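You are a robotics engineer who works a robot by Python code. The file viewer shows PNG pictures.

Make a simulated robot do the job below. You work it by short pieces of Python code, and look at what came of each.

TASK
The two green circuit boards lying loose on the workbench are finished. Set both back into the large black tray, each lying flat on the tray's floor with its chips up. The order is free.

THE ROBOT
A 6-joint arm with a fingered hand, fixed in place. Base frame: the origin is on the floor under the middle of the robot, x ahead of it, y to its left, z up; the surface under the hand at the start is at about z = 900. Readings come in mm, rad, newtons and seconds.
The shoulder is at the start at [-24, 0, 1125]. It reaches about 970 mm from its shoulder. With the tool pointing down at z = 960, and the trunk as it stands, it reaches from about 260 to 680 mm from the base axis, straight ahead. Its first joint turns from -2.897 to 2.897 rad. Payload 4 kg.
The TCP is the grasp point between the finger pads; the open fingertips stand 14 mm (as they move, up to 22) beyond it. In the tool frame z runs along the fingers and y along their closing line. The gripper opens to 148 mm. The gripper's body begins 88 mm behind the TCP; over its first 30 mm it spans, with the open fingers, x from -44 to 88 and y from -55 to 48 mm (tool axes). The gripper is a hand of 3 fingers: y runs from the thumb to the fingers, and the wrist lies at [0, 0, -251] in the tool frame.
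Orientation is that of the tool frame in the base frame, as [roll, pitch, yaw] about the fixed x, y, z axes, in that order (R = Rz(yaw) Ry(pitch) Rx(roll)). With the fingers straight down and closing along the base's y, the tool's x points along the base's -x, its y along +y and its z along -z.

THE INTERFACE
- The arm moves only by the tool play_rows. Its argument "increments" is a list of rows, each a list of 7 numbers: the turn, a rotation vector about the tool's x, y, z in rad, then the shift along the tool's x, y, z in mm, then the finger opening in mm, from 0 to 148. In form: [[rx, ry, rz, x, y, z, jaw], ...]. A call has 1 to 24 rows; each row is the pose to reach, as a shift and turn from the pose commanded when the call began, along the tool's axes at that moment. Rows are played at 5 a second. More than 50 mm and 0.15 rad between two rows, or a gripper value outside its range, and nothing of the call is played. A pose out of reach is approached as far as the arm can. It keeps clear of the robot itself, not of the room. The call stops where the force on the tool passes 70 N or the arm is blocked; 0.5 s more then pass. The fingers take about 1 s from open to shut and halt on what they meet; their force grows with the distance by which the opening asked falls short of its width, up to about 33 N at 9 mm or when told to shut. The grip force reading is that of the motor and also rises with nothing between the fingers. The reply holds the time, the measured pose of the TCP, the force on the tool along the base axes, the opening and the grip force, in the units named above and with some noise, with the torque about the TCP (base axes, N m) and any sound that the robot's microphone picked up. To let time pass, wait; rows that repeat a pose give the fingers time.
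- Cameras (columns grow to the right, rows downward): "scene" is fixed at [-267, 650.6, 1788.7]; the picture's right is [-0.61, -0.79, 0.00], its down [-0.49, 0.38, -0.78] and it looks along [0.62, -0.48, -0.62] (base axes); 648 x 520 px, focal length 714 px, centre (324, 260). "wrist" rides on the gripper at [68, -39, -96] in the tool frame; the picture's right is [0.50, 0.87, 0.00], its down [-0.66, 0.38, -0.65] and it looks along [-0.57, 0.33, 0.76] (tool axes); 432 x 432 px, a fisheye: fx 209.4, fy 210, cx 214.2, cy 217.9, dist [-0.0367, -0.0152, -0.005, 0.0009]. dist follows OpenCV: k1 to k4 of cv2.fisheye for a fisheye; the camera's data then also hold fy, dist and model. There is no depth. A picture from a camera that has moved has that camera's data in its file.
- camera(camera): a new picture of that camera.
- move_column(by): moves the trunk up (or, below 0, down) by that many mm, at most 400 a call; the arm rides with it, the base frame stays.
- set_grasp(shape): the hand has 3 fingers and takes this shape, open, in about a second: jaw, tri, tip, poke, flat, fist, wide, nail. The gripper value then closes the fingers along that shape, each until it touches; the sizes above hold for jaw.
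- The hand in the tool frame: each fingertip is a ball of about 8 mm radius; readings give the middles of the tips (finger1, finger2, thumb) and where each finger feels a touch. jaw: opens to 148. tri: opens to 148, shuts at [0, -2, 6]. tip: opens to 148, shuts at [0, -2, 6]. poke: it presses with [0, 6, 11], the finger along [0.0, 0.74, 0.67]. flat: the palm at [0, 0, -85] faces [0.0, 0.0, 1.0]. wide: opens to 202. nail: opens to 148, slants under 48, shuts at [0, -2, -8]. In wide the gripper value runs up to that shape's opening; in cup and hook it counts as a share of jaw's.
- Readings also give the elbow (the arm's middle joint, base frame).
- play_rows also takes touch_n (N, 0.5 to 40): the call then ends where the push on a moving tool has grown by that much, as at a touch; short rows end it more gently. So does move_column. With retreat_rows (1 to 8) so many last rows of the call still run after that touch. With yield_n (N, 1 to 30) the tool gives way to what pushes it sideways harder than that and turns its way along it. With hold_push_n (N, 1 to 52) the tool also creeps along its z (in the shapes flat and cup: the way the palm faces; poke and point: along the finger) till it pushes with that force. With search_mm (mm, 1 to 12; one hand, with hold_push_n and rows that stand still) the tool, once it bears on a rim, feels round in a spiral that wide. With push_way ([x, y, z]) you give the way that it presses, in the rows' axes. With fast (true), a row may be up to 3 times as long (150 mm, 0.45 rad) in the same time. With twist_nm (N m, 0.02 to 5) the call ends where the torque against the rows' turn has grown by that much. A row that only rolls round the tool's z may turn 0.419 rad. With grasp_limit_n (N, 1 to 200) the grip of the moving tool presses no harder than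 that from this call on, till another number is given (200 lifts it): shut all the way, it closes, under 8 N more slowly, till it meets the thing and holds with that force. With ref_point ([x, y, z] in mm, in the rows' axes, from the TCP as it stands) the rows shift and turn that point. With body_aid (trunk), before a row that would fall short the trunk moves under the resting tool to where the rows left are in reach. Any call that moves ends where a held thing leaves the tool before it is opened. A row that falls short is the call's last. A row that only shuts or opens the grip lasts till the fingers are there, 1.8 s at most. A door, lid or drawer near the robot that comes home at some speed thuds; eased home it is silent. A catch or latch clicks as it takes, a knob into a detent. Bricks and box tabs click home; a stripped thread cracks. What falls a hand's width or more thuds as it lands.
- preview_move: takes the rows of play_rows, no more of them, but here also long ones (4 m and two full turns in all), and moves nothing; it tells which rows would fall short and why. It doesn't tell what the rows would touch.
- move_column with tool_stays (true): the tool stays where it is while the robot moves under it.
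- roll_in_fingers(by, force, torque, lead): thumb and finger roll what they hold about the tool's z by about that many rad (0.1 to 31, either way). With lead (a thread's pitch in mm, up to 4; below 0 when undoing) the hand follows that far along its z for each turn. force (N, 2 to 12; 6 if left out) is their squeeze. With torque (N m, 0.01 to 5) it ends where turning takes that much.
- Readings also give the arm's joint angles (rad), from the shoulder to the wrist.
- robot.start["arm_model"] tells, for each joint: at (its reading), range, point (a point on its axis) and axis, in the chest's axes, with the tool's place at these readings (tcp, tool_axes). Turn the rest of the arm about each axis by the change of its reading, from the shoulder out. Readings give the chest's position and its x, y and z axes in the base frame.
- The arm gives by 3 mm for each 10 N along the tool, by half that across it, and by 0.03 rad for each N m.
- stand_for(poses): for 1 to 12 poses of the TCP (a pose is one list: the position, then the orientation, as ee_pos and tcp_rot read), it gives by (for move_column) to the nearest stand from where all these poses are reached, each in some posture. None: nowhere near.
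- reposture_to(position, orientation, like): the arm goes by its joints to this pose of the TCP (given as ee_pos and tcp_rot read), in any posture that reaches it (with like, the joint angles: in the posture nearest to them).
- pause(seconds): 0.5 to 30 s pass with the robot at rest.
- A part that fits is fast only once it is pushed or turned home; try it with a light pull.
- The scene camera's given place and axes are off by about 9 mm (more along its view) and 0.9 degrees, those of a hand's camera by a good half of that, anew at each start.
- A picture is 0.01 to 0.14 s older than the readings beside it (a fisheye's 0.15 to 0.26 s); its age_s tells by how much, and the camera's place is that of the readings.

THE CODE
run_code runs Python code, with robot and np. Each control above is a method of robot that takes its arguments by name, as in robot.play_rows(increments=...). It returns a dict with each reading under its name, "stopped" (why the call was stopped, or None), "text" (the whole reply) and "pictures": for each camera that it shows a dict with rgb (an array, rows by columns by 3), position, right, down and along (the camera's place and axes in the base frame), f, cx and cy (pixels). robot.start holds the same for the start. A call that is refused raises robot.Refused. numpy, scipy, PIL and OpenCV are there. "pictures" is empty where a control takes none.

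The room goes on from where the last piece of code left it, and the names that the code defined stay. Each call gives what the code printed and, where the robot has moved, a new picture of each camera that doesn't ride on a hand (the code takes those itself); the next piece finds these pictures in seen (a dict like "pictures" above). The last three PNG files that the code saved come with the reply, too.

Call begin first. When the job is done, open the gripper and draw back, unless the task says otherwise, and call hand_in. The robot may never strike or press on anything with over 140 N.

Request:
begin()

```text
The code runs in /workdir/runs/start0.
time_s: 0.0
ee_pos: [412.6, -24.3, 1145.5]
tcp_rot: [3.141, 0.0, 3.14]
force: [0.1, 0.6, -0.7]
torque: [0.0, 0.03, -0.03]
opening: 147.9
gripper_force: 0.1
shape: jaw
fingertips: [[71.7, 40.6, 6.2], [-71.1, 40.9, 6.0], [-0.3, -82.1, 5.7]]
joint angles: [0.061, 0.04, 0.0, 1.772, 0.009, 1.197, -1.634]
elbow: [76.4, -2.6, 1488.2]
trunk travel left (down, up): [-275.0, 42.0]
chest position: [-54.8, 0.9, 1129.7]
chest axes: [[0.9912, -0.0004, -0.1322], [0.0004, 1.0, 0.0], [0.1322, -0.0001, 0.9912]]
at 0 s; pictures: scene
```

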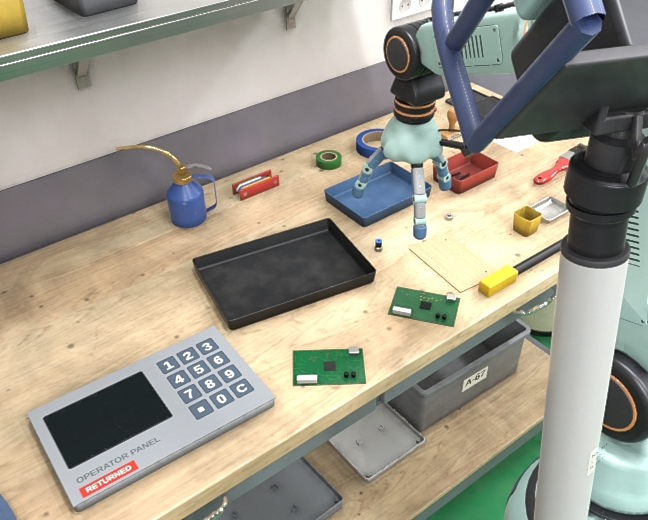

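```python
from PIL import Image
import cv2
print({k:v for k,v in robot.start.items() if k not in('pictures',)})
s=robot.start['pictures']['scene']
print({k:v for k,v in s.items() if k!='rgb'})
Image.fromarray(s['rgb']).crop((160,180,520,420)).resize((1440,960),Image.LANCZOS).save('s.png')
r=robot.camera(camera='wrist')
w=r['pictures']['wrist']
print({k:v for k,v in w.items() if k!='rgb'})
Image.fromarray(w['rgb']).resize((864,864),Image.LANCZOS).save('w.png')
```

```text
{'stopped': None, 'text': 'time_s: 0.0\nee_pos: [412.6, -24.3, 1145.5]\ntcp_rot: [3.141, 0.0, 3.14]\nforce: [0.1, 0.6, -0.7]\ntorque: [0.0, 0.03, -0.03]\nopening: 147.9\ngripper_force: 0.1\nshape: jaw\nfingertips: [[71.7, 40.6, 6.2], [-71.1, 40.9, 6.0], [-0.3, -82.1, 5.7]]\njoint angles: [0.061, 0.04, 0.0, 1.772, 0.009, 1.197, -1.634]\nelbow: [76.4, -2.6, 1488.2]\ntrunk travel left (down, up): [-275.0, 42.0]\nchest position: [-54.8, 0.9, 1129.7]\nchest axes: [[0.9912, -0.0004, -0.1322], [0.0004, 1.0, 0.0], [0.1322, -0.0001, 0.9912]]', 'time_s': 0.0, 'ee_pos': [412.6, -24.3, 1145.5], 'tcp_rot': [3.141, 0.0, 3.14], 'force': [0.1, 0.6, -0.7], 'torque': [0.0, 0.03, -0.03], 'opening': 147.9, 'gripper_force': 0.1, 'shape': 'jaw', 'fingertips': [[71.7, 40.6, 6.2], [-71.1, 40.9, 6.0], [-0.3, -82.1, 5.7]], 'joint angles': [0.061, 0.04, 0.0, 1.772, 0.009, 1.197, -1.634], 'elbow': [76.4, -2.6, 1488.2], 'trunk travel left (down, up)': [-275.0, 42.0], 'chest position': [-54.8, 0.9, 1129.7], 'chest axes': [[0.9912, -0.0004, -0.1322], [0.0004, 1.0, 0.0], [0.1322, -0.0001, 0.9912]], 'arm_model': {'at': [0.06056, 0.04049, 0.0, 1.77168, 0.00855, 1.19677, -1.63345], 'range': [[-2.86234, 2.86234], [-1.46608, 2.05949], [0.0, 0.0], [0.03491, 2.56563], [-2.86234, 2.86234], [-2.00713, 2.00713], [-3.00197, 3.00197]], 'point': [[30.0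, 0.0, -167.5], [30.0, 0.0, 0.0], [34.5, -0.3, 112.2], [83.1, -3.2, 372.6], [199.3, -10.3, 383.0], [427.1, -24.1, 326.9], [436.4, -24.1, 257.5]], 'axis': [[0.0, 0.0, -1.0], [0.0605, 0.9982, 0.0], [0.0, 0.0, 0.0], [0.0605, 0.9982, 0.0], [0.9692, -0.0588, -0.239], [0.0626, 0.998, 0.0084], [0.1326, 0.0, -0.9912]], 'slides': [False, False, False, False, False, False, False], 'tcp': [460.3, -24.1, 78.4], 'tool_axes': [[-0.9912, 0.0005, -0.1326], [0.0005, 1.0, 0.0], [0.1326, 0.0, -0.9912]]}}
{'position': array([-267. ,  650.6, 1788.7]), 'right': array([-0.6069, -0.7948,  0.    ]), 'down': array([-0.4928,  0.3763, -0.7845]), 'along': array([ 0.6235, -0.4761, -0.6201]), 'f': 714.3, 'cx': 324.0, 'cy': 260.0, 'age_s': 0.093}
{'position': array([ 343.5,  -64.4, 1243.6]), 'right': array([-4.988e-01,  8.668e-01, -1.000e-04]), 'down': array([0.6545, 0.3767, 0.6556]), 'along': array([ 0.5682,  0.3269, -0.7551]), 'f': 209.4, 'cx': 214.2, 'cy': 217.9, 'fy': 210.0, 'dist': array([-0.0367, -0.0152, -0.005 ,  0.0009]), 'model': 'fisheye', 'age_s': 0.201}
at 0 s; pictures: s.png, w.png
```

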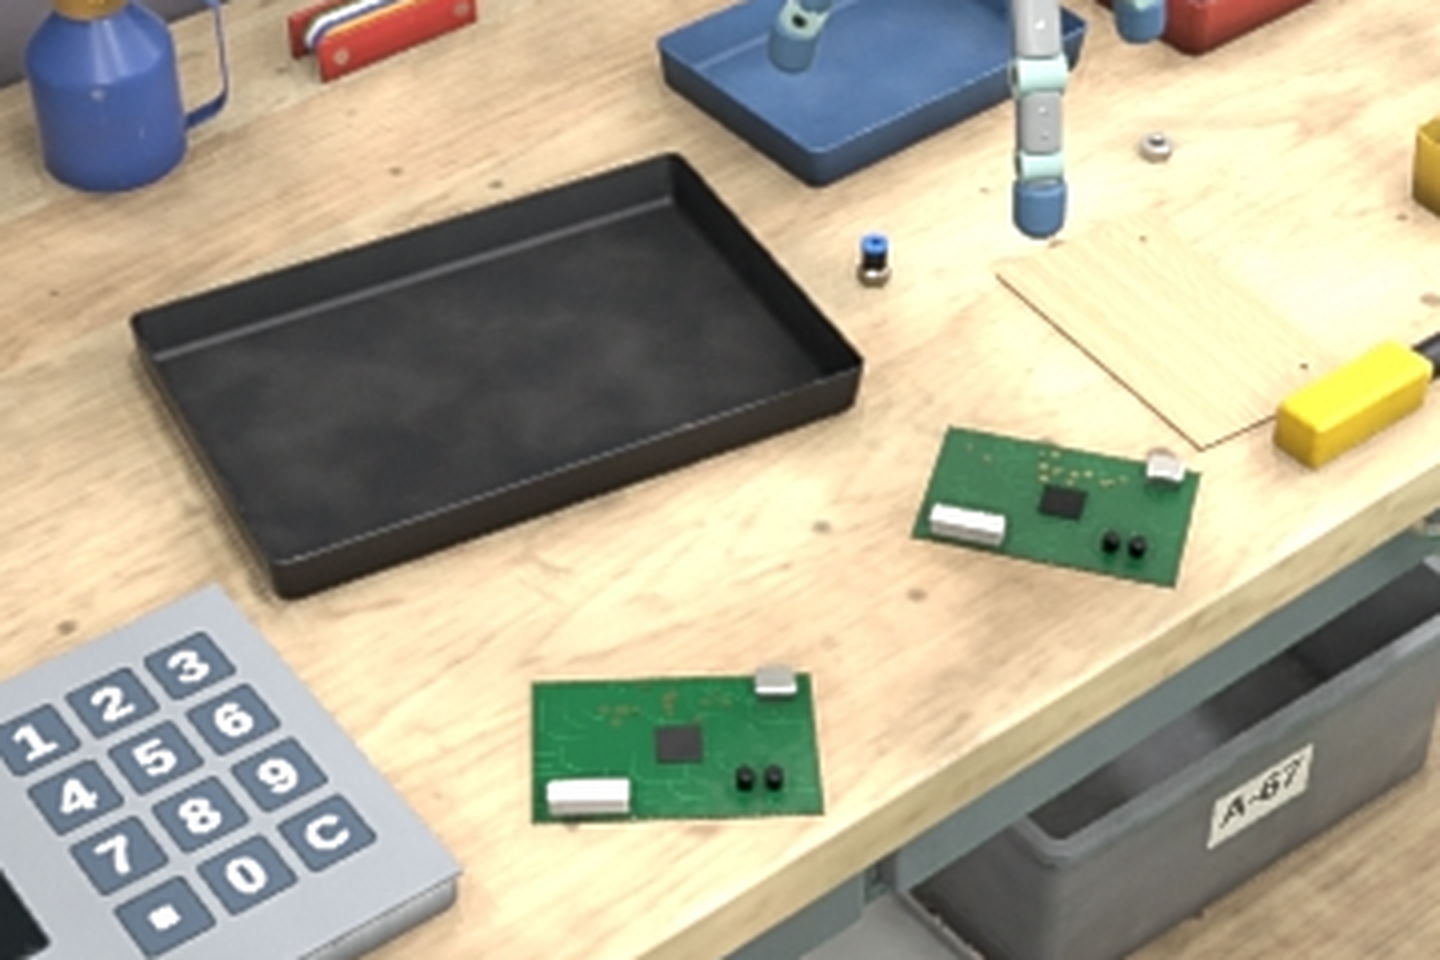

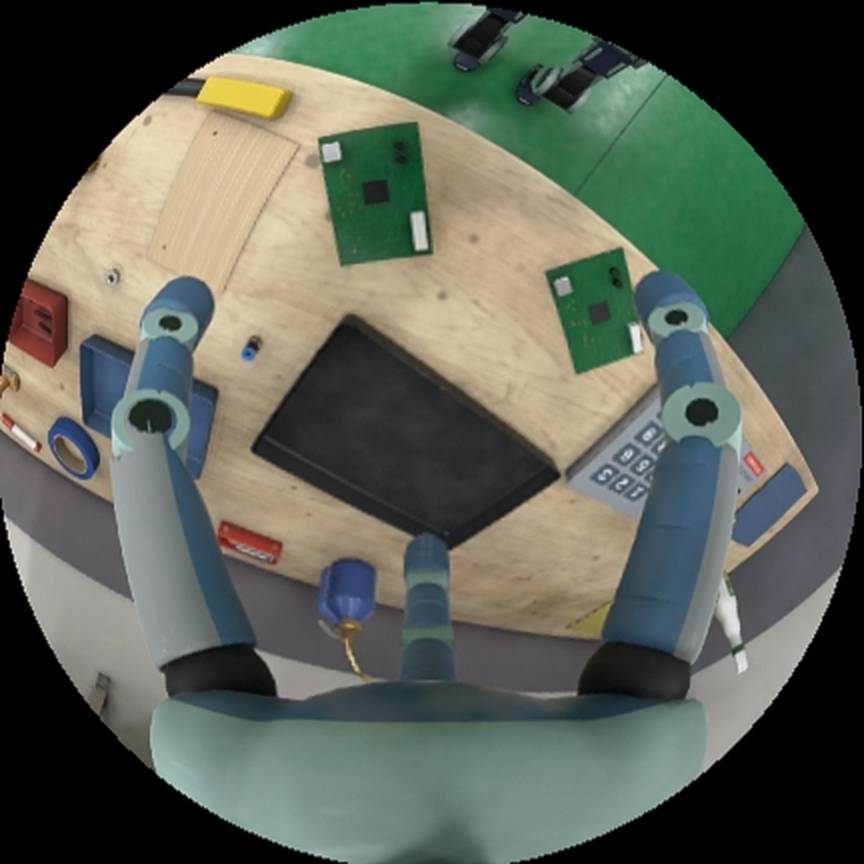

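```python
from scipy.spatial.transform import Rotation as Rot
np.set_printoptions(precision=1,suppress=True,linewidth=150)
def ray(c,u,v):
    if c.get('model')=='fisheye':
        K=np.array([[c['f'],0,c['cx']],[0,c['fy'],c['cy']],[0,0,1.]])
        x=(u-c['cx'])/c['f'];y=(v-c['cy'])/c['fy']
        td=np.hypot(x,y);k=c['dist'];t=td
        for i in range(30):
            t=t-(t*(1+k[0]*t**2+k[1]*t**4+k[2]*t**6+k[3]*t**8)-td)/(1+3*k[0]*t**2+5*k[1]*t**4+7*k[2]*t**6+9*k[3]*t**8)
        s=np.sin(t)/max(td,1e-9)
        d=x*s*c['right']+y*s*c['down']+np.cos(t)*c['along']
    else:
        d=(u-c['cx'])/c['f']*c['right']+(v-c['cy'])/c['f']*c['down']+c['along']
    return d/np.linalg.norm(d)
def onz(c,u,v,z=900):
    d=ray(c,u,v);return c['position']+d*(z-c['position'][2])/d[2]
def proj(c,P):
    P=np.asarray(P,float)-c['position']
    x=P@c['right'];y=P@c['down'];z=P@c['along']
    if c.get('model')=='fisheye':
        r=np.hypot(x,y);t=np.arctan2(r,z);k=c['dist']
        td=t*(1+k[0]*t**2+k[1]*t**4+k[2]*t**6+k[3]*t**8)
        return np.stack([c['cx']+c['f']*td*x/r,c['cy']+c['fy']*td*y/r],-1)
    return np.stack([c['cx']+c['f']*x/z,c['cy']+c['f']*y/z],-1)
def ortho(c,x0,x1,y0,y1,z=900,res=2):
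    # picture: up=+x, left=+y
    xs=np.arange(x1,x0,-1/res);ys=np.arange(y1,y0,-1/res)
    X,Y=np.meshgrid(xs,ys,indexing='ij')
    uv=proj(c,np.stack([X,Y,np.full_like(X,z)],-1)).astype(np.float32)
    return cv2.remap(np.ascontiguousarray(c['rgb']),uv[...,0],uv[...,1],cv2.INTER_CUBIC)
def grid(im,x0,x1,y0,y1,res,step=50):
    im=im.copy()
    for x in range(int(np.ceil(x0/step))*step,int(x1),step):
        r=int((x1-x)*res);cv2.line(im,(0,r),(12,r),(255,0,0),1);cv2.putText(im,str(x),(14,r+4),0,0.4,(255,0,0),1)
    for y in range(int(np.ceil(y0/step))*step,int(y1),step):
        r=int((y1-y)*res);cv2.line(im,(r,0),(r,12),(255,0,0),1);cv2.putText(im,str(y),(r-10,24),0,0.4,(255,0,0),1)
    return im
def saveortho(c,name,x0,x1,y0,y1,z=900,res=2,step=50):
    Image.fromarray(grid(ortho(c,x0,x1,y0,y1,z,res),x0,x1,y0,y1,res,step)).save(name)
def sp(u,v): return (160+(u+.5)/4-.5,180+(v+.5)/4-.5)
for name,pts in dict(A=[(950,428),(1201,472),(1175,586),(912,537)],B=[(531,684),(808,673),(824,813),(533,823)]).items():
    P=np.array([onz(s,*sp(*p),902) for p in pts]);print(name,P,P.mean(0),np.linalg.norm(P-np.roll(P,1,0),axis=1))
for name,pts in dict(A=[(319,139),(417,122),(433,254),(341,266)],B=[(545,271),(622,247),(645,352),(578,374)]).items():
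    P=np.array([onz(w,(p[0]+.5)/2-.5,(p[1]+.5)/2-.5,902) for p in pts]);print(name,P,P.mean(0),np.linalg.norm(P-np.roll(P,1,0),axis=1))
saveortho(s,'so.png',250,750,-200,400)
saveortho(w,'wo.png',250,750,-200,400)
```

```text
A [[ 474.5  -91.5  902. ]
 [ 379.3 -163.8  902. ]
 [ 332.   -98.5  902. ]
 [ 427.8  -26.3  902. ]] [403.4 -95.  902. ] [ 80.2 119.5  80.6 120. ]
B [[457.3 166.2 902. ]
 [389.9  67.  902. ]
 [324.1 113.1 902. ]
 [392.3 211.3 902. ]] [390.9 139.4 902. ] [ 79.2 119.9  80.4 119.5]
A [[ 377.4 -144.   902. ]
 [ 331.6  -81.7  902. ]
 [ 426.2  -13.   902. ]
 [ 472.3  -76.4  902. ]] [401.9 -78.8 902. ] [116.5  77.3 116.9  78.5]
B [[387.5  76.4 902. ]
 [325.  121.1 902. ]
 [391.4 218.4 902. ]
 [453.8 172.3 902. ]] [389.4 147.  902. ] [116.6  76.9 117.8  77.5]
at 0 s; pictures: so.png, wo.png
```

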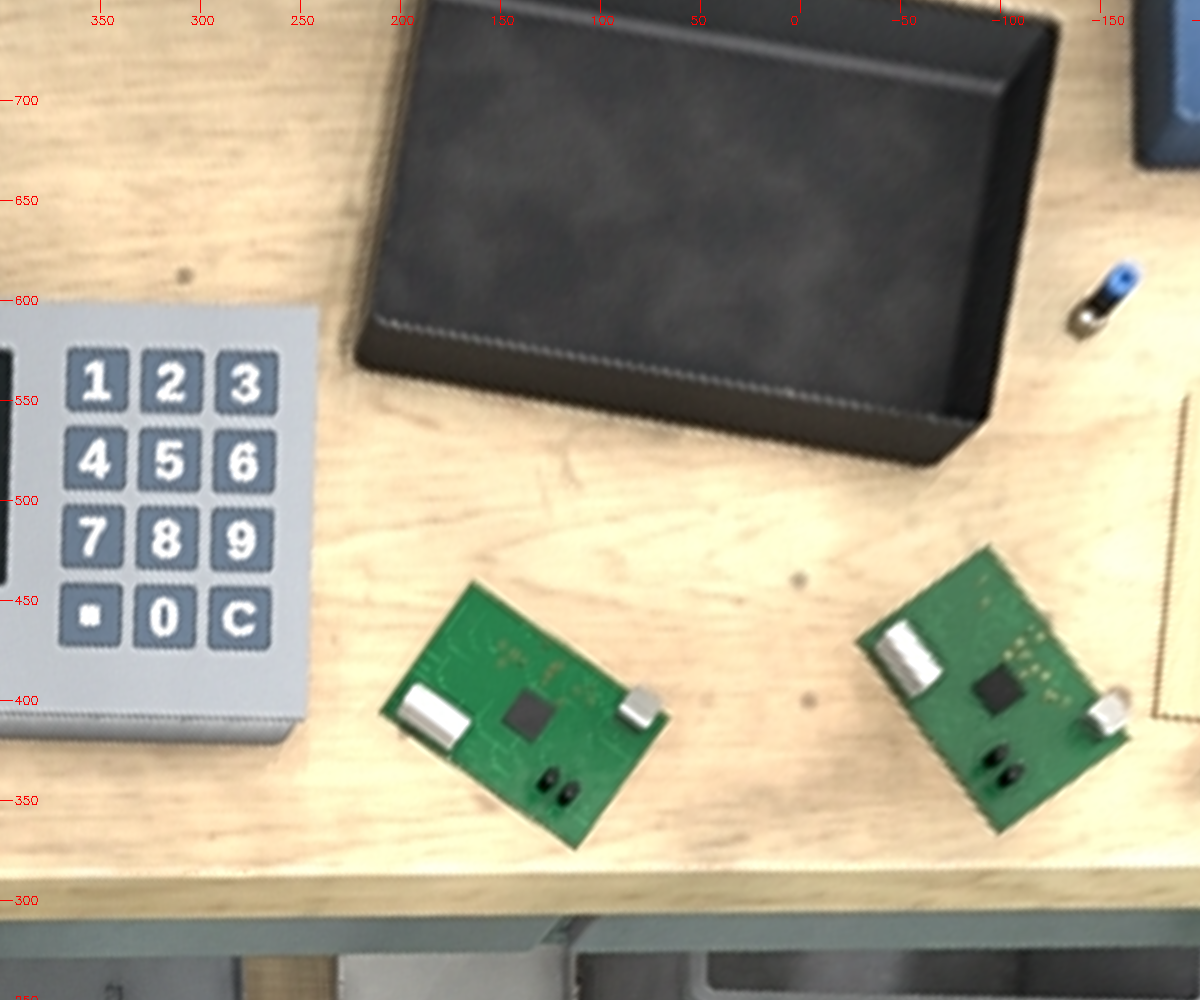

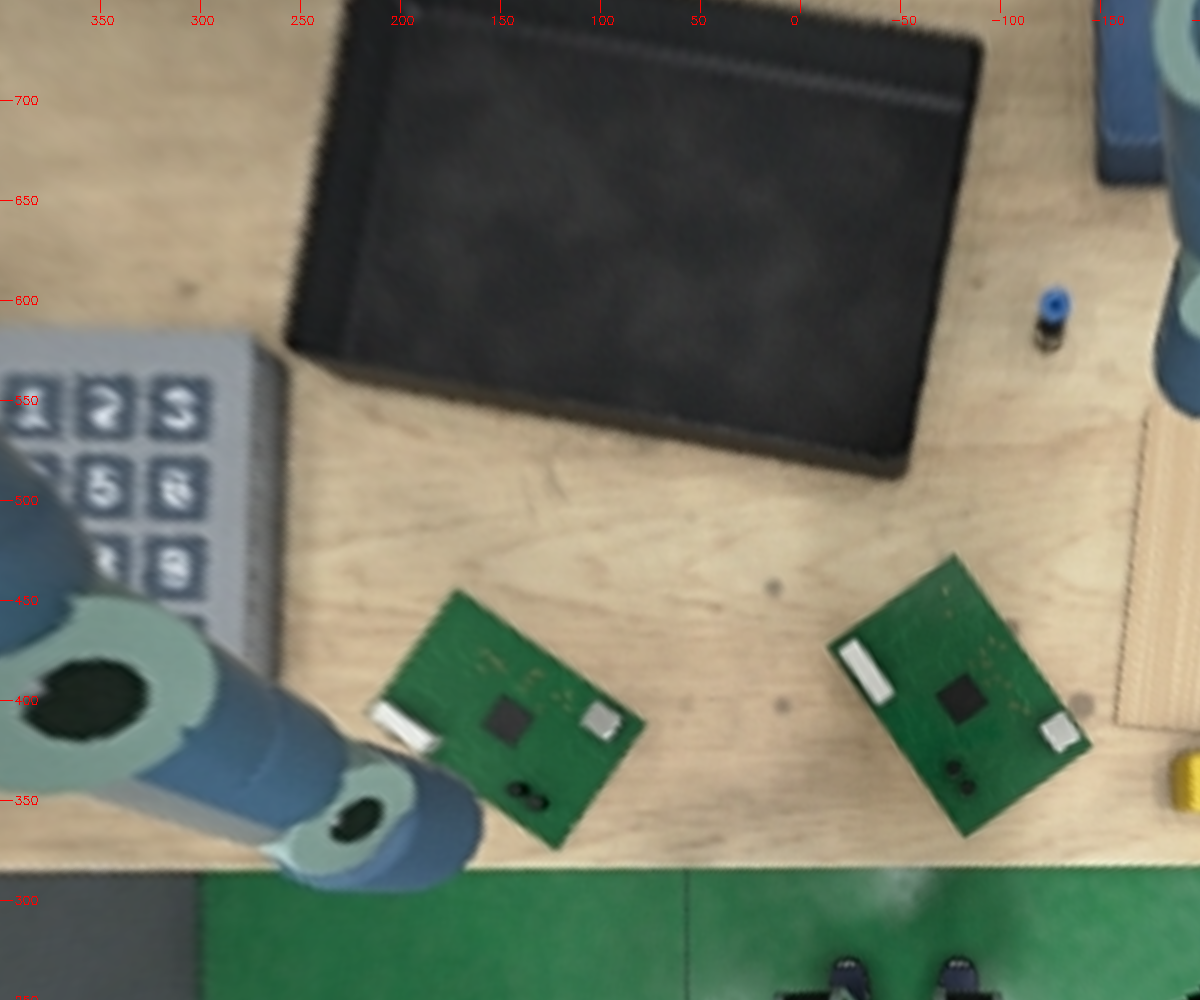

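```python
S={'r':robot.start,'jaw':148}
def pose(r=None):
    r=r or S['r']
    return np.array(r['ee_pos'],float),Rot.from_euler('xyz',r['tcp_rot']).as_matrix()
def show(r,full=False):
    if full: print(r['text']);return
    print('stop:',r['stopped'],'| pos',r['ee_pos'],'rot',r['tcp_rot'],'F',r['force'],'T',r['torque'],'open',r['opening'],'gf',r['gripper_force'])
def play(rows,**kw):
    r=robot.play_rows(increments=[[float(x) for x in row] for row in rows],**kw);S['r']=r;S['jaw']=float(rows[-1][6]);return r
def Rdown(yaw_deg):
    # yaw 0: tool x=-X, y=+Y ; turned about base z
    return Rot.from_euler('z',yaw_deg,degrees=True).as_matrix()@np.diag([-1.,1,-1])
def rows_to(p,R=None,jaw=None,step=25,astep=0.1,hold=0):
    p0,R0=pose()
    R=R0 if R is None else R
    jaw=S['jaw'] if jaw is None else jaw
    d=R0.T@(np.array(p,float)-p0);rv=Rot.from_matrix(R0.T@R).as_rotvec()
    n=int(max(1,np.ceil(np.linalg.norm(d)/step),np.ceil(np.linalg.norm(rv)/astep)))
    rows=[list(rv*i/n)+list(d*i/n)+[jaw] for i in range(1,n+1)]
    return rows+[rows[-1]]*hold
def go(p,R=None,jaw=None,step=25,astep=0.1,hold=0,quiet=False,**kw):
    for k in range(6):
        rows=rows_to(p,R,jaw,step,astep,hold)
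        r=play(rows[:24],**kw)
        if len(rows)<=24 or r['stopped']:break
    if not quiet: show(r)
    return r
def grip(j,n=1,**kw):
    return play([[0,0,0,0,0,0,j]]*n,**kw)
for sh in ['jaw','tri','tip','nail']:
    r=robot.set_grasp(shape=sh);S['r']=r
    print(sh)
    for j in [130,110,90,70,48,30,10]:
        r=grip(j,2);print(j,r['opening'],r['fingertips'],r['gripper_force'])
    grip(148,2)
print(r['text'])
```

```text
jaw
130 126.9 [[59.5, 35.2, 6.5], [-60.3, 35.2, 7.0], [0.5, -72.4, 7.8]] 0.1
110 108.6 [[53.4, 29.6, 5.9], [-53.0, 29.5, 6.3], [-0.3, -62.8, 6.7]] 0.1
90 88.7 [[44.9, 26.4, 5.8], [-45.2, 25.6, 5.7], [0.0, -52.7, 5.5]] 0.0
70 68.1 [[36.7, 21.1, 6.2], [-36.4, 21.3, 5.7], [0.1, -41.6, 5.8]] 0.0
48 48.1 [[27.1, 14.8, 4.3], [-27.0, 15.4, 5.5], [-0.4, -31.2, 6.1]] 0.0
30 29.6 [[18.8, 10.8, 6.1], [-18.6, 10.8, 5.5], [-0.3, -23.3, 6.2]] 0.1
10 9.3 [[9.5, 5.1, 5.3], [-9.8, 4.9, 4.6], [-0.4, -10.5, 4.4]] 0.1
tri
130 126.5 [[61.2, 35.3, 6.1], [-60.9, 35.4, 6.2], [-0.7, -72.1, 6.2]] 0.2
110 104.3 [[54.5, 30.9, 5.6], [-54.3, 30.6, 6.1], [0.0, -63.1, 5.9]] 0.1
90 88.6 [[45.4, 26.2, 6.2], [-46.0, 26.2, 6.2], [0.2, -52.8, 5.1]] 0.0
70 69.6 [[36.8, 20.8, 5.4], [-36.9, 20.9, 5.9], [-0.6, -43.0, 5.4]] 0.1
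48 48.1 [[27.3, 15.2, 4.5], [-26.4, 14.8, 5.0], [-0.2, -30.6, 6.4]] 0.0
30 28.4 [[15.3, 9.3, 4.3], [-15.6, 8.6, 4.4], [0.0, -20.0, 4.1]] 0.0
10 10.0 [[6.8, 4.2, 4.3], [-6.8, 4.4, 4.7], [0.6, -9.9, 3.2]] 0.1
tip
130 125.6 [[63.6, 35.9, 5.3], [-62.9, 36.2, 6.3], [0.7, -73.2, 6.5]] 0.1
110 105.3 [[53.5, 31.5, 5.7], [-53.1, 30.5, 6.0], [0.1, -61.8, 5.5]] 0.0
90 89.1 [[45.7, 25.4, 6.7], [-46.0, 25.8, 6.0], [0.5, -53.7, 6.4]] 0.2
70 69.8 [[36.5, 20.5, 6.1], [-36.5, 21.4, 6.3], [0.0, -43.1, 5.8]] 0.1
48 46.6 [[27.0, 14.4, 6.1], [-27.2, 15.0, 5.6], [-0.4, -30.6, 6.9]] 0.0
30 30.2 [[19.2, 10.6, 4.5], [-19.2, 10.8, 4.6], [0.0, -23.2, 6.3]] 0.1
10 9.0 [[11.2, 5.9, 6.2], [-10.8, 6.0, 6.1], [0.0, -13.1, 6.3]] 0.0
nail
130 127.6 [[63.4, 36.0, 5.9], [-63.4, 36.4, 5.7], [0.2, -73.1, 5.9]] 0.0
110 108.5 [[54.7, 31.1, 6.0], [-53.8, 30.9, 5.8], [-0.4, -63.5, 6.0]] 0.0
90 89.7 [[46.6, 26.5, 5.6], [-46.3, 26.3, 6.5], [0.0, -53.0, 5.4]] 0.0
70 70.0 [[34.7, 20.6, 5.5], [-35.3, 21.0, 4.7], [0.2, -41.7, 4.1]] 0.2
48 48.1 [[26.7, 16.5, -8.5], [-26.9, 15.7, -8.3], [-0.3, -32.4, -7.1]] 0.1
30 28.1 [[19.5, 10.4, -7.9], [-19.2, 11.4, -7.9], [0.0, -22.6, -8.3]] 0.0
10 9.5 [[9.6, 4.6, -8.8], [-10.1, 5.6, -9.5], [0.3, -13.0, -9.2]] 0.1
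time_s: 49.4
ee_pos: [412.6, -24.2, 1145.5]
tcp_rot: [3.141, 0.0, 3.14]
force: [0.0, -1.2, -0.4]
mean force: [0.06, -0.05, 0.0]
torque: [-0.01, 0.0, 0.0]
opening: 9.5
gripper_force: 0.1
shape: nail
fingertips: [[9.6, 4.6, -8.8], [-10.1, 5.6, -9.5], [0.3, -13.0, -9.2]]
joint angles: [0.061, 0.04, 0.0, 1.772, 0.009, 1.197, -1.634]
elbow: [76.4, -2.6, 1488.2]
joints allow a turn about the tool's z of: [4.538, -1.222]
trunk travel left (down, up): [-275.0, 42.0]
chest position: [-54.8, 0.9, 1129.7]
chest axes: [[0.9912, 0.0, -0.1322], [0.0, 1.0, 0.0], [0.1322, 0.0, 0.9912]]
at 51 s; pictures: scene
```

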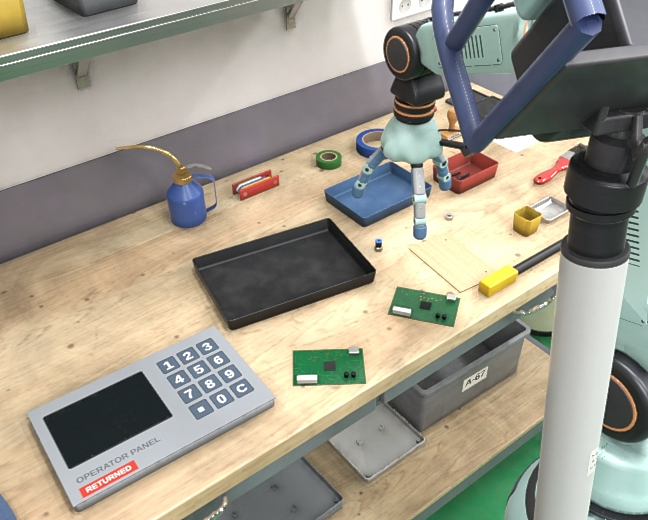

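```python
S['r']=robot.set_grasp(shape='tri');S['jaw']=148
PICS=[]
def wrist(name=None,scale=2):
    robot.pause(seconds=0.5)
    r=robot.camera(camera='wrist');c=r['pictures']['wrist']
    if 'ee_pos' in r: S['r']=r
    c['pose']=pose();PICS.append(c)
    if name: Image.fromarray(c['rgb']).resize((432*scale,432*scale),Image.LANCZOS).save(name)
    return c
go([402,-79,1040],Rdown(0))
c=wrist('w1.png')
go([402,-79,960],Rdown(0))
c=wrist('w2.png',3)
saveortho(c,'o2.png',300,500,-180,20,z=902,res=5,step=20)
print(len(PICS),robot.camera(camera='wrist').keys())
```

```text
stop: None | pos [402.8, -79.2, 1041.4] rot [3.139, 0.0, 3.139] F [-0.2, 0.2, -0.3] T [0.02, 0.0, 0.02] open 147.2 gf 0.0
stop: None | pos [400.7, -78.4, 958.5] rot [3.141, 0.0, 3.14] F [0.0, 0.5, 0.5] T [-0.04, 0.01, -0.01] open 147.2 gf 0.1
2 dict_keys(['stopped', 'text', 'taken', 'pictures'])
at 55 s; pictures: scene, w1.png, w2.png, o2.png
```

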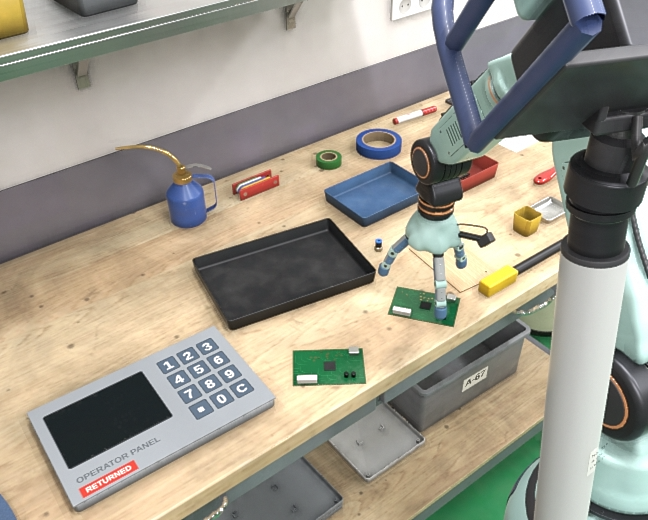

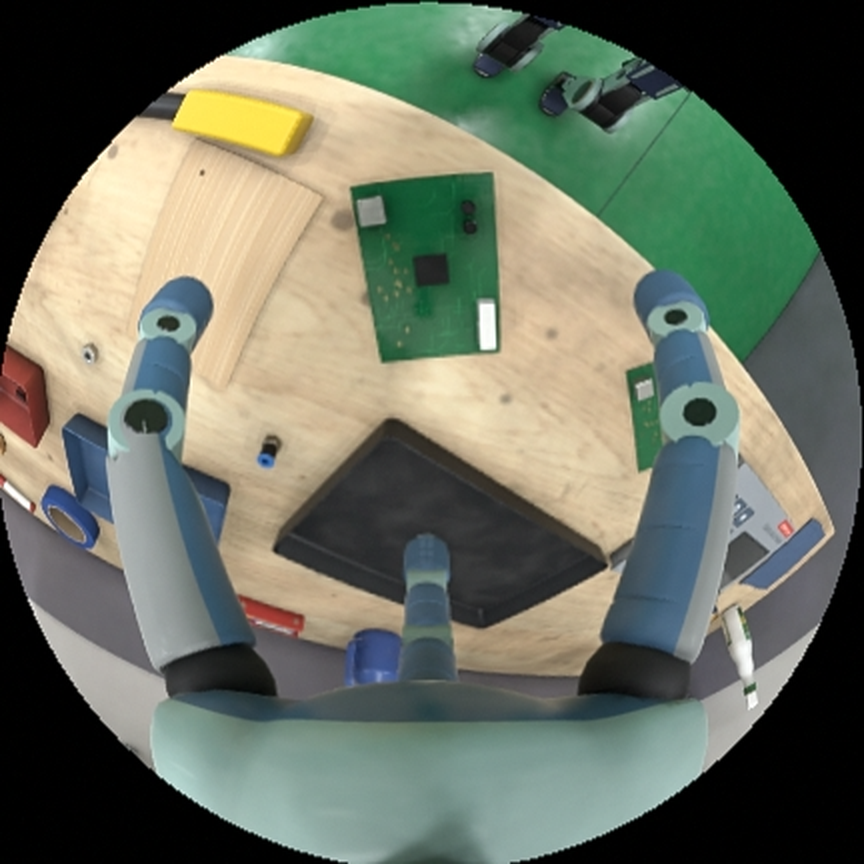

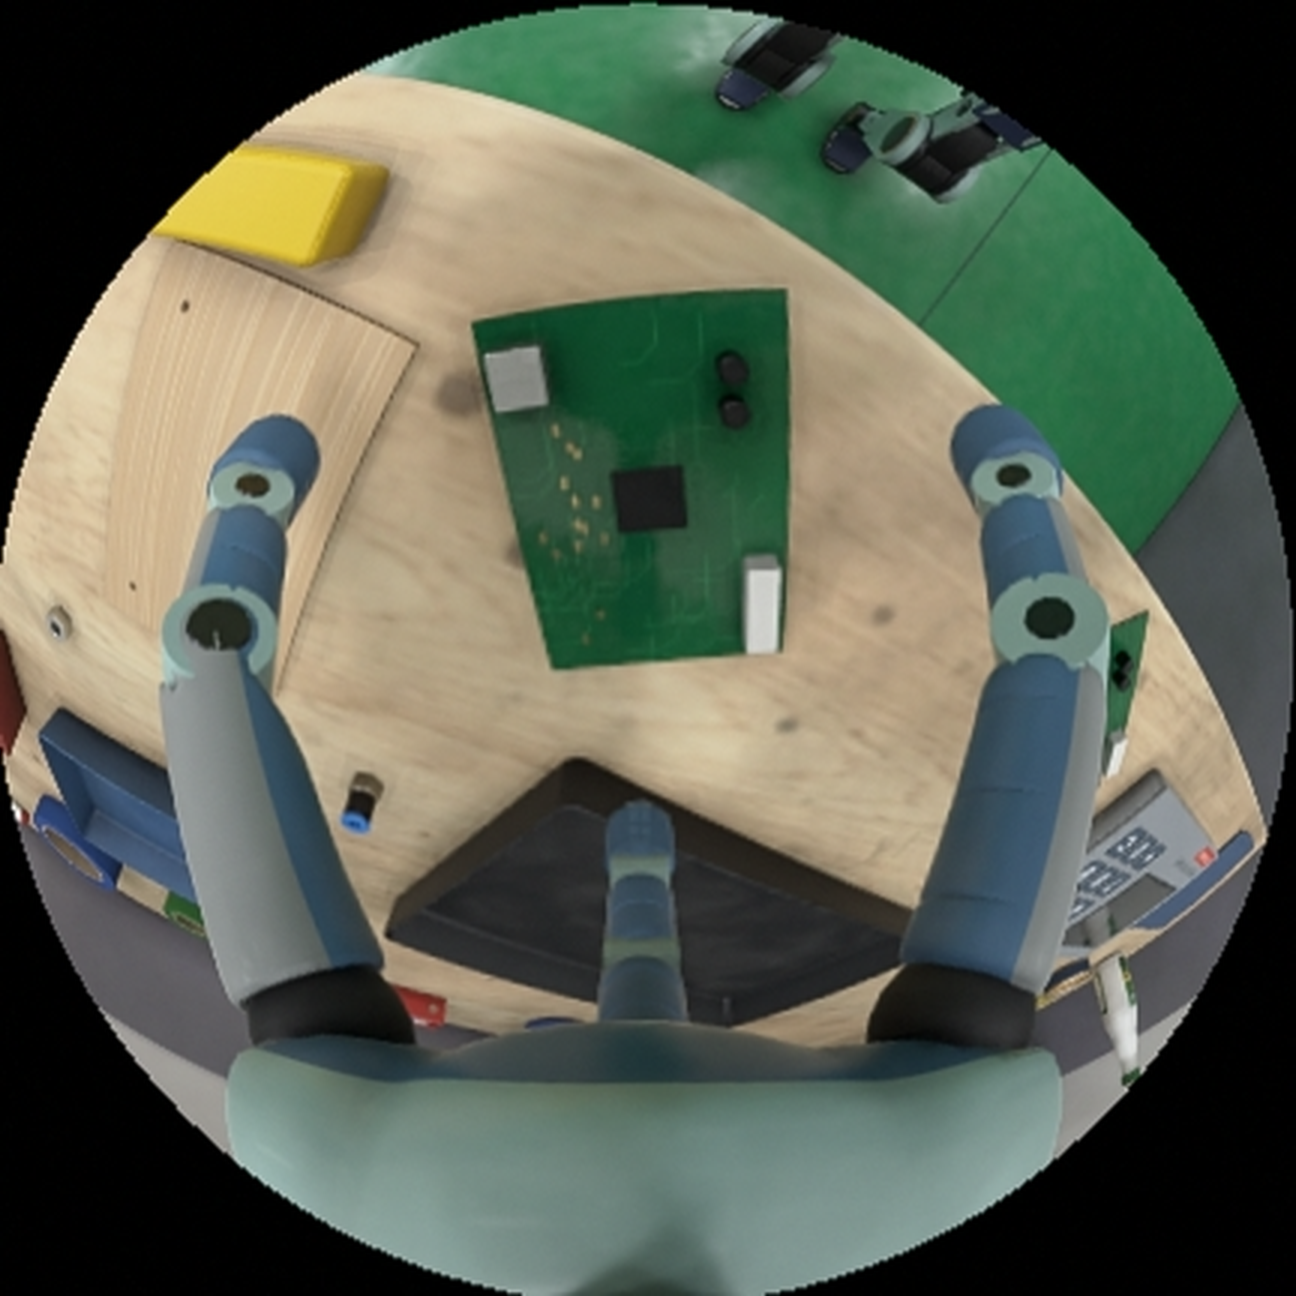

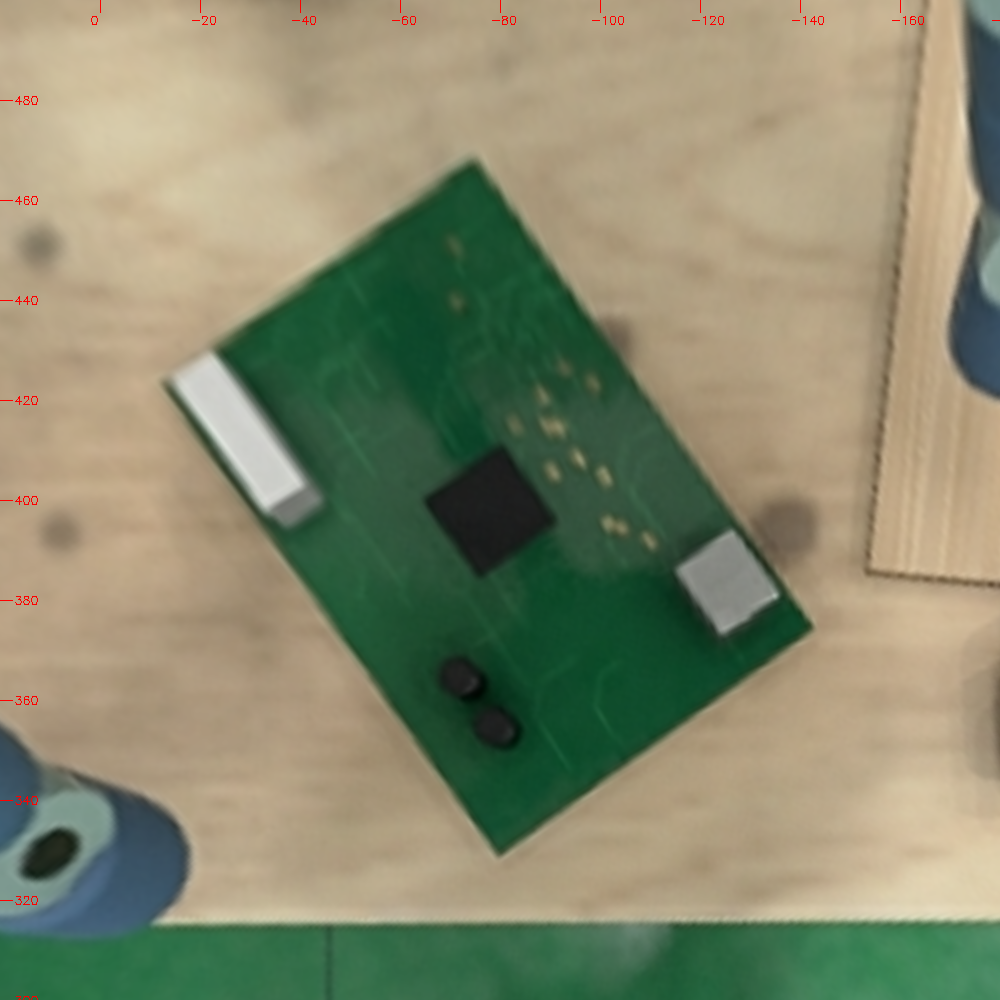

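```python
ims=[]
for yaw in [55,-60,-120,-175]:
    go([402,-79,965],Rdown(yaw),astep=0.14)
    c=wrist()
    ims.append(grid(ortho(c,320,480,-160,0,902,4),320,480,-160,0,4,20))
Image.fromarray(np.vstack([np.hstack(ims[:2]),np.hstack(ims[2:])])).save('o.png')
print(S['r']['text'])
```

```text
stop: None | pos [401.7, -78.8, 966.4] rot [3.142, -0.001, -2.176] F [0.4, -0.2, -0.9] T [-0.01, 0.02, 0.01] open 147.2 gf 0.1
stop: None | pos [402.1, -80.6, 965.2] rot [3.141, 0.002, 2.093] F [1.0, -0.3, -0.3] T [0.0, -0.04, 0.01] open 147.2 gf 0.1
stop: None | pos [402.2, -79.0, 963.5] rot [-3.136, 0.002, 1.044] F [0.7, -0.1, -0.1] T [0.03, 0.02, -0.03] open 147.2 gf 0.1
stop: None | pos [402.7, -78.0, 964.9] rot [3.139, -0.006, 0.091] F [0.4, 0.0, 0.6] T [0.01, -0.01, 0.0] open 147.2 gf 0.1
time_s: 65.7
ee_pos: [402.7, -78.0, 964.9]
tcp_rot: [3.139, -0.006, 0.091]
force: [0.4, 0.0, 0.6]
torque: [0.01, -0.01, 0.0]
opening: 147.2
gripper_force: 0.1
shape: tri
fingertips: [[70.8, 41.2, 5.7], [-71.4, 41.4, 5.8], [0.0, -82.1, 5.9]]
joint angles: [0.188, 0.269, 0.0, 2.042, 0.038, 0.696, 1.267]
elbow: [154.1, -23.8, 1456.7]
joints allow a turn about the tool's z of: [1.745, -4.189]
trunk travel left (down, up): [-275.0, 42.0]
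chest position: [-54.7, 0.9, 1129.7]
chest axes: [[0.9912, 0.0, -0.1323], [0.0, 1.0, 0.0], [0.1323, 0.0, 0.9912]]
at 66 s; pictures: scene, o.png
```

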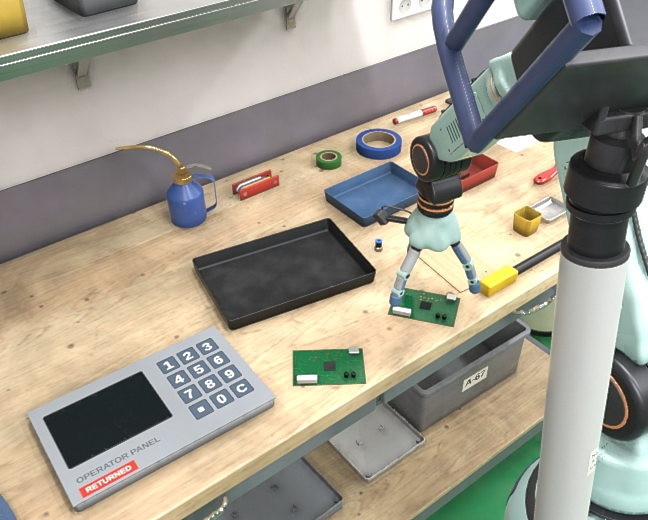

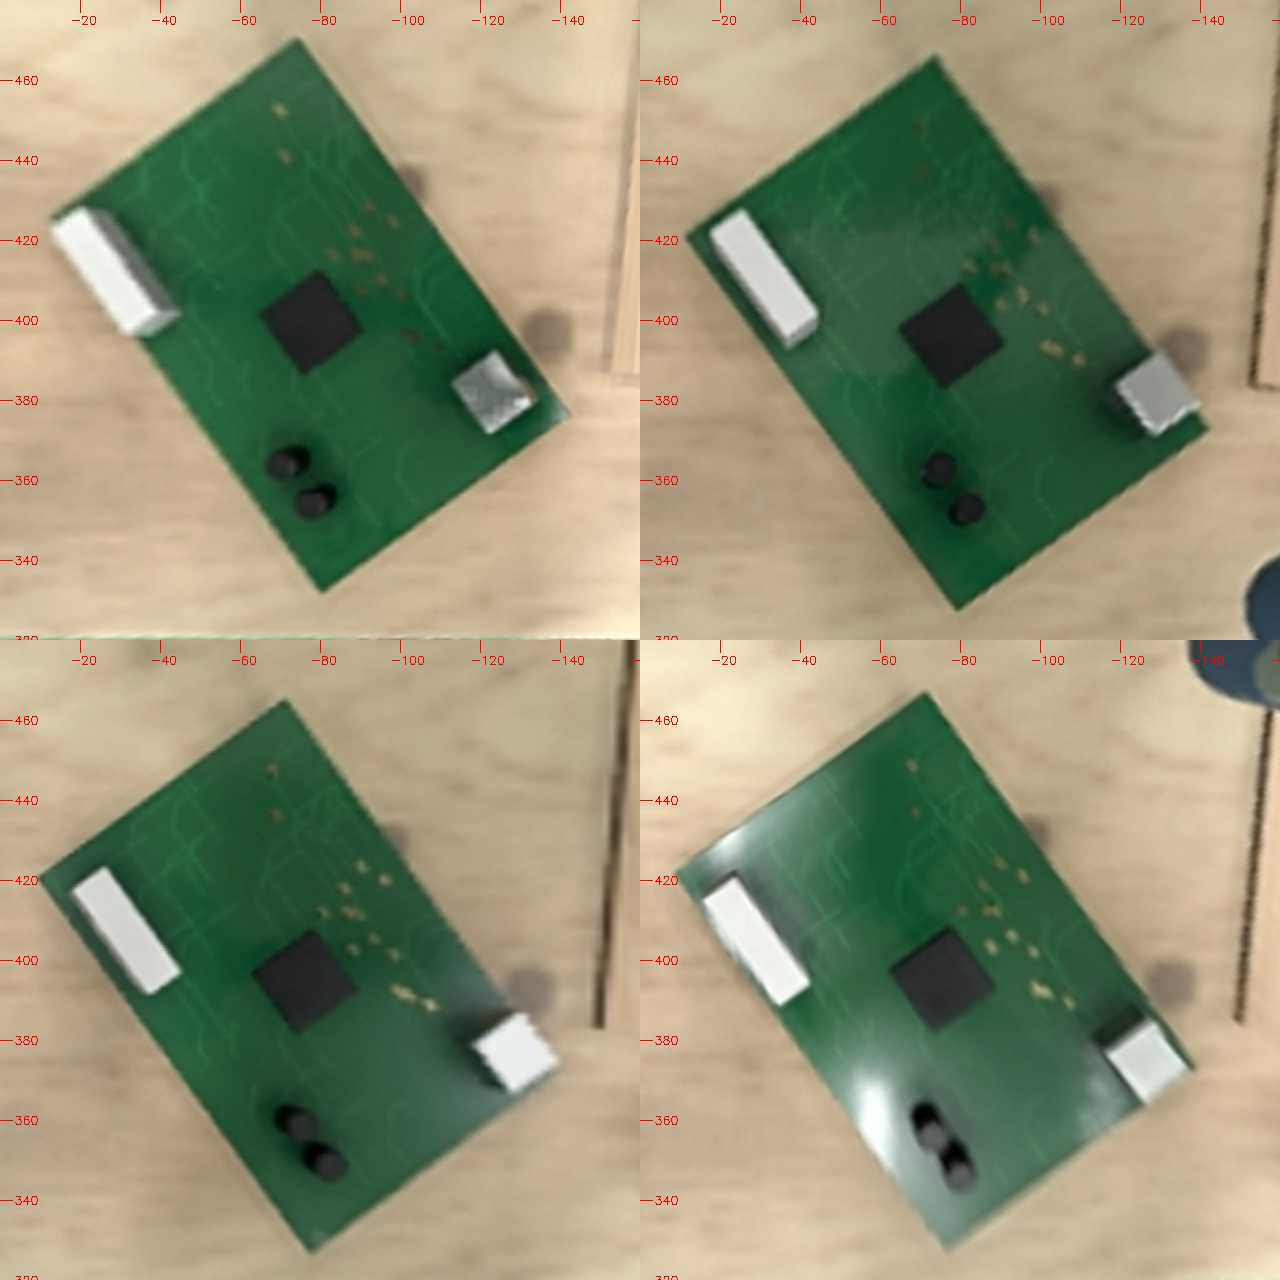

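```python
from scipy.optimize import least_squares
obs={}
def add(i,pts,x1,y1,res,off=(0,0),z=902):
    for k,(u,v) in pts.items():
        P=[x1-(v-off[1])/res,y1-(u-off[0])/res,z]
        obs.setdefault(k,[]).append((i,proj(PICS[i],P)))
def mk(c,ch,wh,us,kn,caps=None):
    d={}
    for n,l in (('c',c),('ch',ch),('wh',wh),('us',us),('cap',caps or [])):
        for i,p in enumerate(l):
            if p: d[n+str(i)]=p
    d['knot']=kn
    return d
add(1,mk([(474,156),(813,628),(499,856),(163,381)],[(501,446),(556,521),(482,577),(425,501)],[(212,351),(307,484),(268,510),(172,378)],[(733,531),(779,594),(723,633),(677,570)],(789,527)),500,20,5)
add(2,mk([(298,36),(572,414),(322,593),(49,217)],[(319,270),(363,330),(304,375),(260,314)],[(83,208),(159,312),(128,335),(52,231)],[(494,352),None,(490,434),(453,384)],(547,331),[(282,465),(311,505)]),480,0,4)
add(3,mk([(935,55),(1210,429),(958,611),(685,236)],[(960,284),(1004,343),(944,389),(899,329)],[(742,210),(816,313),(785,336),(711,232)],[(1162,351),(1199,402),(1154,435),(1117,386)],(1184,347),[(938,468),(967,509)]),480,0,4,(640,0))
add(4,mk([(286,698),(561,1073),(311,1253),(38,877)],[(313,929),(358,989),(297,1034),(252,973)],[(105,867),(181,971),(149,995),(73,890)],[(522,1012),(559,1060),(513,1094),(476,1045)],(530,990),[(303,1126),(331,1165)]),480,0,4,(0,640))
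add(5,mk([(926,691),(1197,1070),(947,1251),(675,872)],[(950,926),(994,987),(935,1032),(890,970)],[(735,878),(810,982),(779,1005),(704,900)],[(1153,1021),(1190,1069),(1146,1103),(1108,1053)],(1168,983),[(932,1136),(960,1176)]),480,0,4,(640,640))
for k,p in zip(['c1','c2','c3','c0'],[(351,186),(494,172),(500,351),(382,362)]): obs[k].append((0,np.array([(p[0]+.5)/2-.5,(p[1]+.5)/2-.5])))
PICS.append(w);w['pose']=pose(robot.start)
for k,p in zip(['c1','c2','c3','c0'],[(319,139),(417,122),(433,254),(341,266)]): obs[k].append((6,np.array([(p[0]+.5)/2-.5,(p[1]+.5)/2-.5])))
def corr(c,x,dp=np.zeros(3)):
    Rc=np.stack([c['right'],c['down'],c['along']],1)
    R2=Rc@Rot.from_rotvec(x[:3]).as_matrix()
    d=dict(c);d['position']=c['position']+Rc@x[3:6]+dp;d['right'],d['down'],d['along']=R2.T
    return d
keys=list(obs)
P0=np.array([onz(PICS[obs[k][0][0]],*obs[k][0][1],902) for k in keys])
def res(x):
    cs=[corr(c,x[:6],x[6+3*i:9+3*i]) for i,c in enumerate(PICS[:7])]
    P=x[27:].reshape(-1,3);o=[]
    for k,p in zip(keys,P):
        for i,uv in obs[k]: o+=list((proj(cs[i],p)-uv)/0.4)
    return np.r_[o,x[:3]/0.008,x[3:6]/4,x[6:27]/0.5]
sol=least_squares(res,np.r_[np.zeros(27),P0.ravel()],loss='soft_l1')
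CAL=sol.x[:6];print(CAL[:3]*1000,CAL[3:],sol.x[6:27],np.std(sol.fun))
PA=dict(zip(keys,sol.x[27:].reshape(-1,3)))
for k in keys:print(k,PA[k])
C=np.array([PA['c%d'%i] for i in range(4)]);print(C.mean(0),np.linalg.norm(C-np.roll(C,1,0),axis=1))
```

```text
[-0.2  2.8 16.2] [ 0.7 -0.4 -0.4] [ 0.4 -0.   0.  -0.1 -0.1 -0.3 -0.6  0.8  0.6 -0.1 -0.6 -0.4  0.2 -0.1  0.5  0.4  0.4 -0.3 -0.4 -0.2  0. ] 0.5791212785193816
c0 [469.4 -73.7 899.3]
c1 [ 372.8 -141.5  899.7]
c2 [327.6 -77.4 899.6]
c3 [424.2  -9.6 899.3]
ch0 [410.  -78.8 900.7]
ch1 [394.7 -89.7 901. ]
ch2 [383.5 -74.5 900.7]
ch3 [399.1 -63.4 900.5]
wh0 [425.  -25.1 908.2]
wh1 [399.7 -43.  907.9]
wh2 [394.3 -35.4 908. ]
wh3 [419.7 -17.5 908.2]
us0 [ 389.2 -124.7  908.7]
us1 [ 377.3 -133.9  907.9]
us2 [ 369.5 -122.9  908.2]
us3 [ 381.5 -114.2  908.1]
knot [ 393.9 -136.   897.9]
cap0 [362.2 -71.9 907.5]
cap1 [352.4 -78.7 907.2]
[398.5 -75.5 899.5] [ 78.4 118.   78.4 118. ]
at 66 s; pictures: none, as the robot has not moved
```

```python
go([430,30,975],Rdown(-55),astep=0.14)
ims=[]
for sh,j in [('tip',30),('nail',30),('nail',58),('nail',80)]:
    S['r']=robot.set_grasp(shape=sh)
    r=grip(j,3);print(sh,j,r['opening'],r['fingertips'])
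    c=wrist()
    sc=robot.camera(camera='scene')['pictures']['scene']
    u,v=proj(sc,pose()[0]).astype(int)
    ims.append(np.vstack([np.array(Image.fromarray(c['rgb']).crop((114,110,314,310)).resize((500,500),Image.LANCZOS)),np.array(Image.fromarray(sc['rgb']).crop((u-50,v-65,u+50,v+35)).resize((500,500),Image.LANCZOS))]))
Image.fromarray(np.hstack(ims)).save('o.png')
```

```text
stop: None | pos [429.5, 29.7, 976.6] rot [-3.137, 0.002, 2.186] F [0.2, -1.2, 0.4] T [0.0, 0.05, -0.02] open 147.2 gf 0.0
tip 30 31.5 [[18.4, 10.9, 5.8], [-19.8, 11.3, 6.7], [-0.7, -22.7, 7.0]]
nail 30 28.7 [[19.3, 11.0, -8.9], [-19.9, 11.0, -7.3], [0.1, -22.2, -7.6]]
nail 58 57.6 [[30.5, 17.3, -3.6], [-31.0, 17.8, -1.7], [-0.2, -37.4, -2.4]]
nail 80 79.4 [[41.0, 24.2, 6.5], [-41.2, 23.8, 6.3], [0.4, -48.1, 6.5]]
at 86 s; pictures: scene, o.png
```

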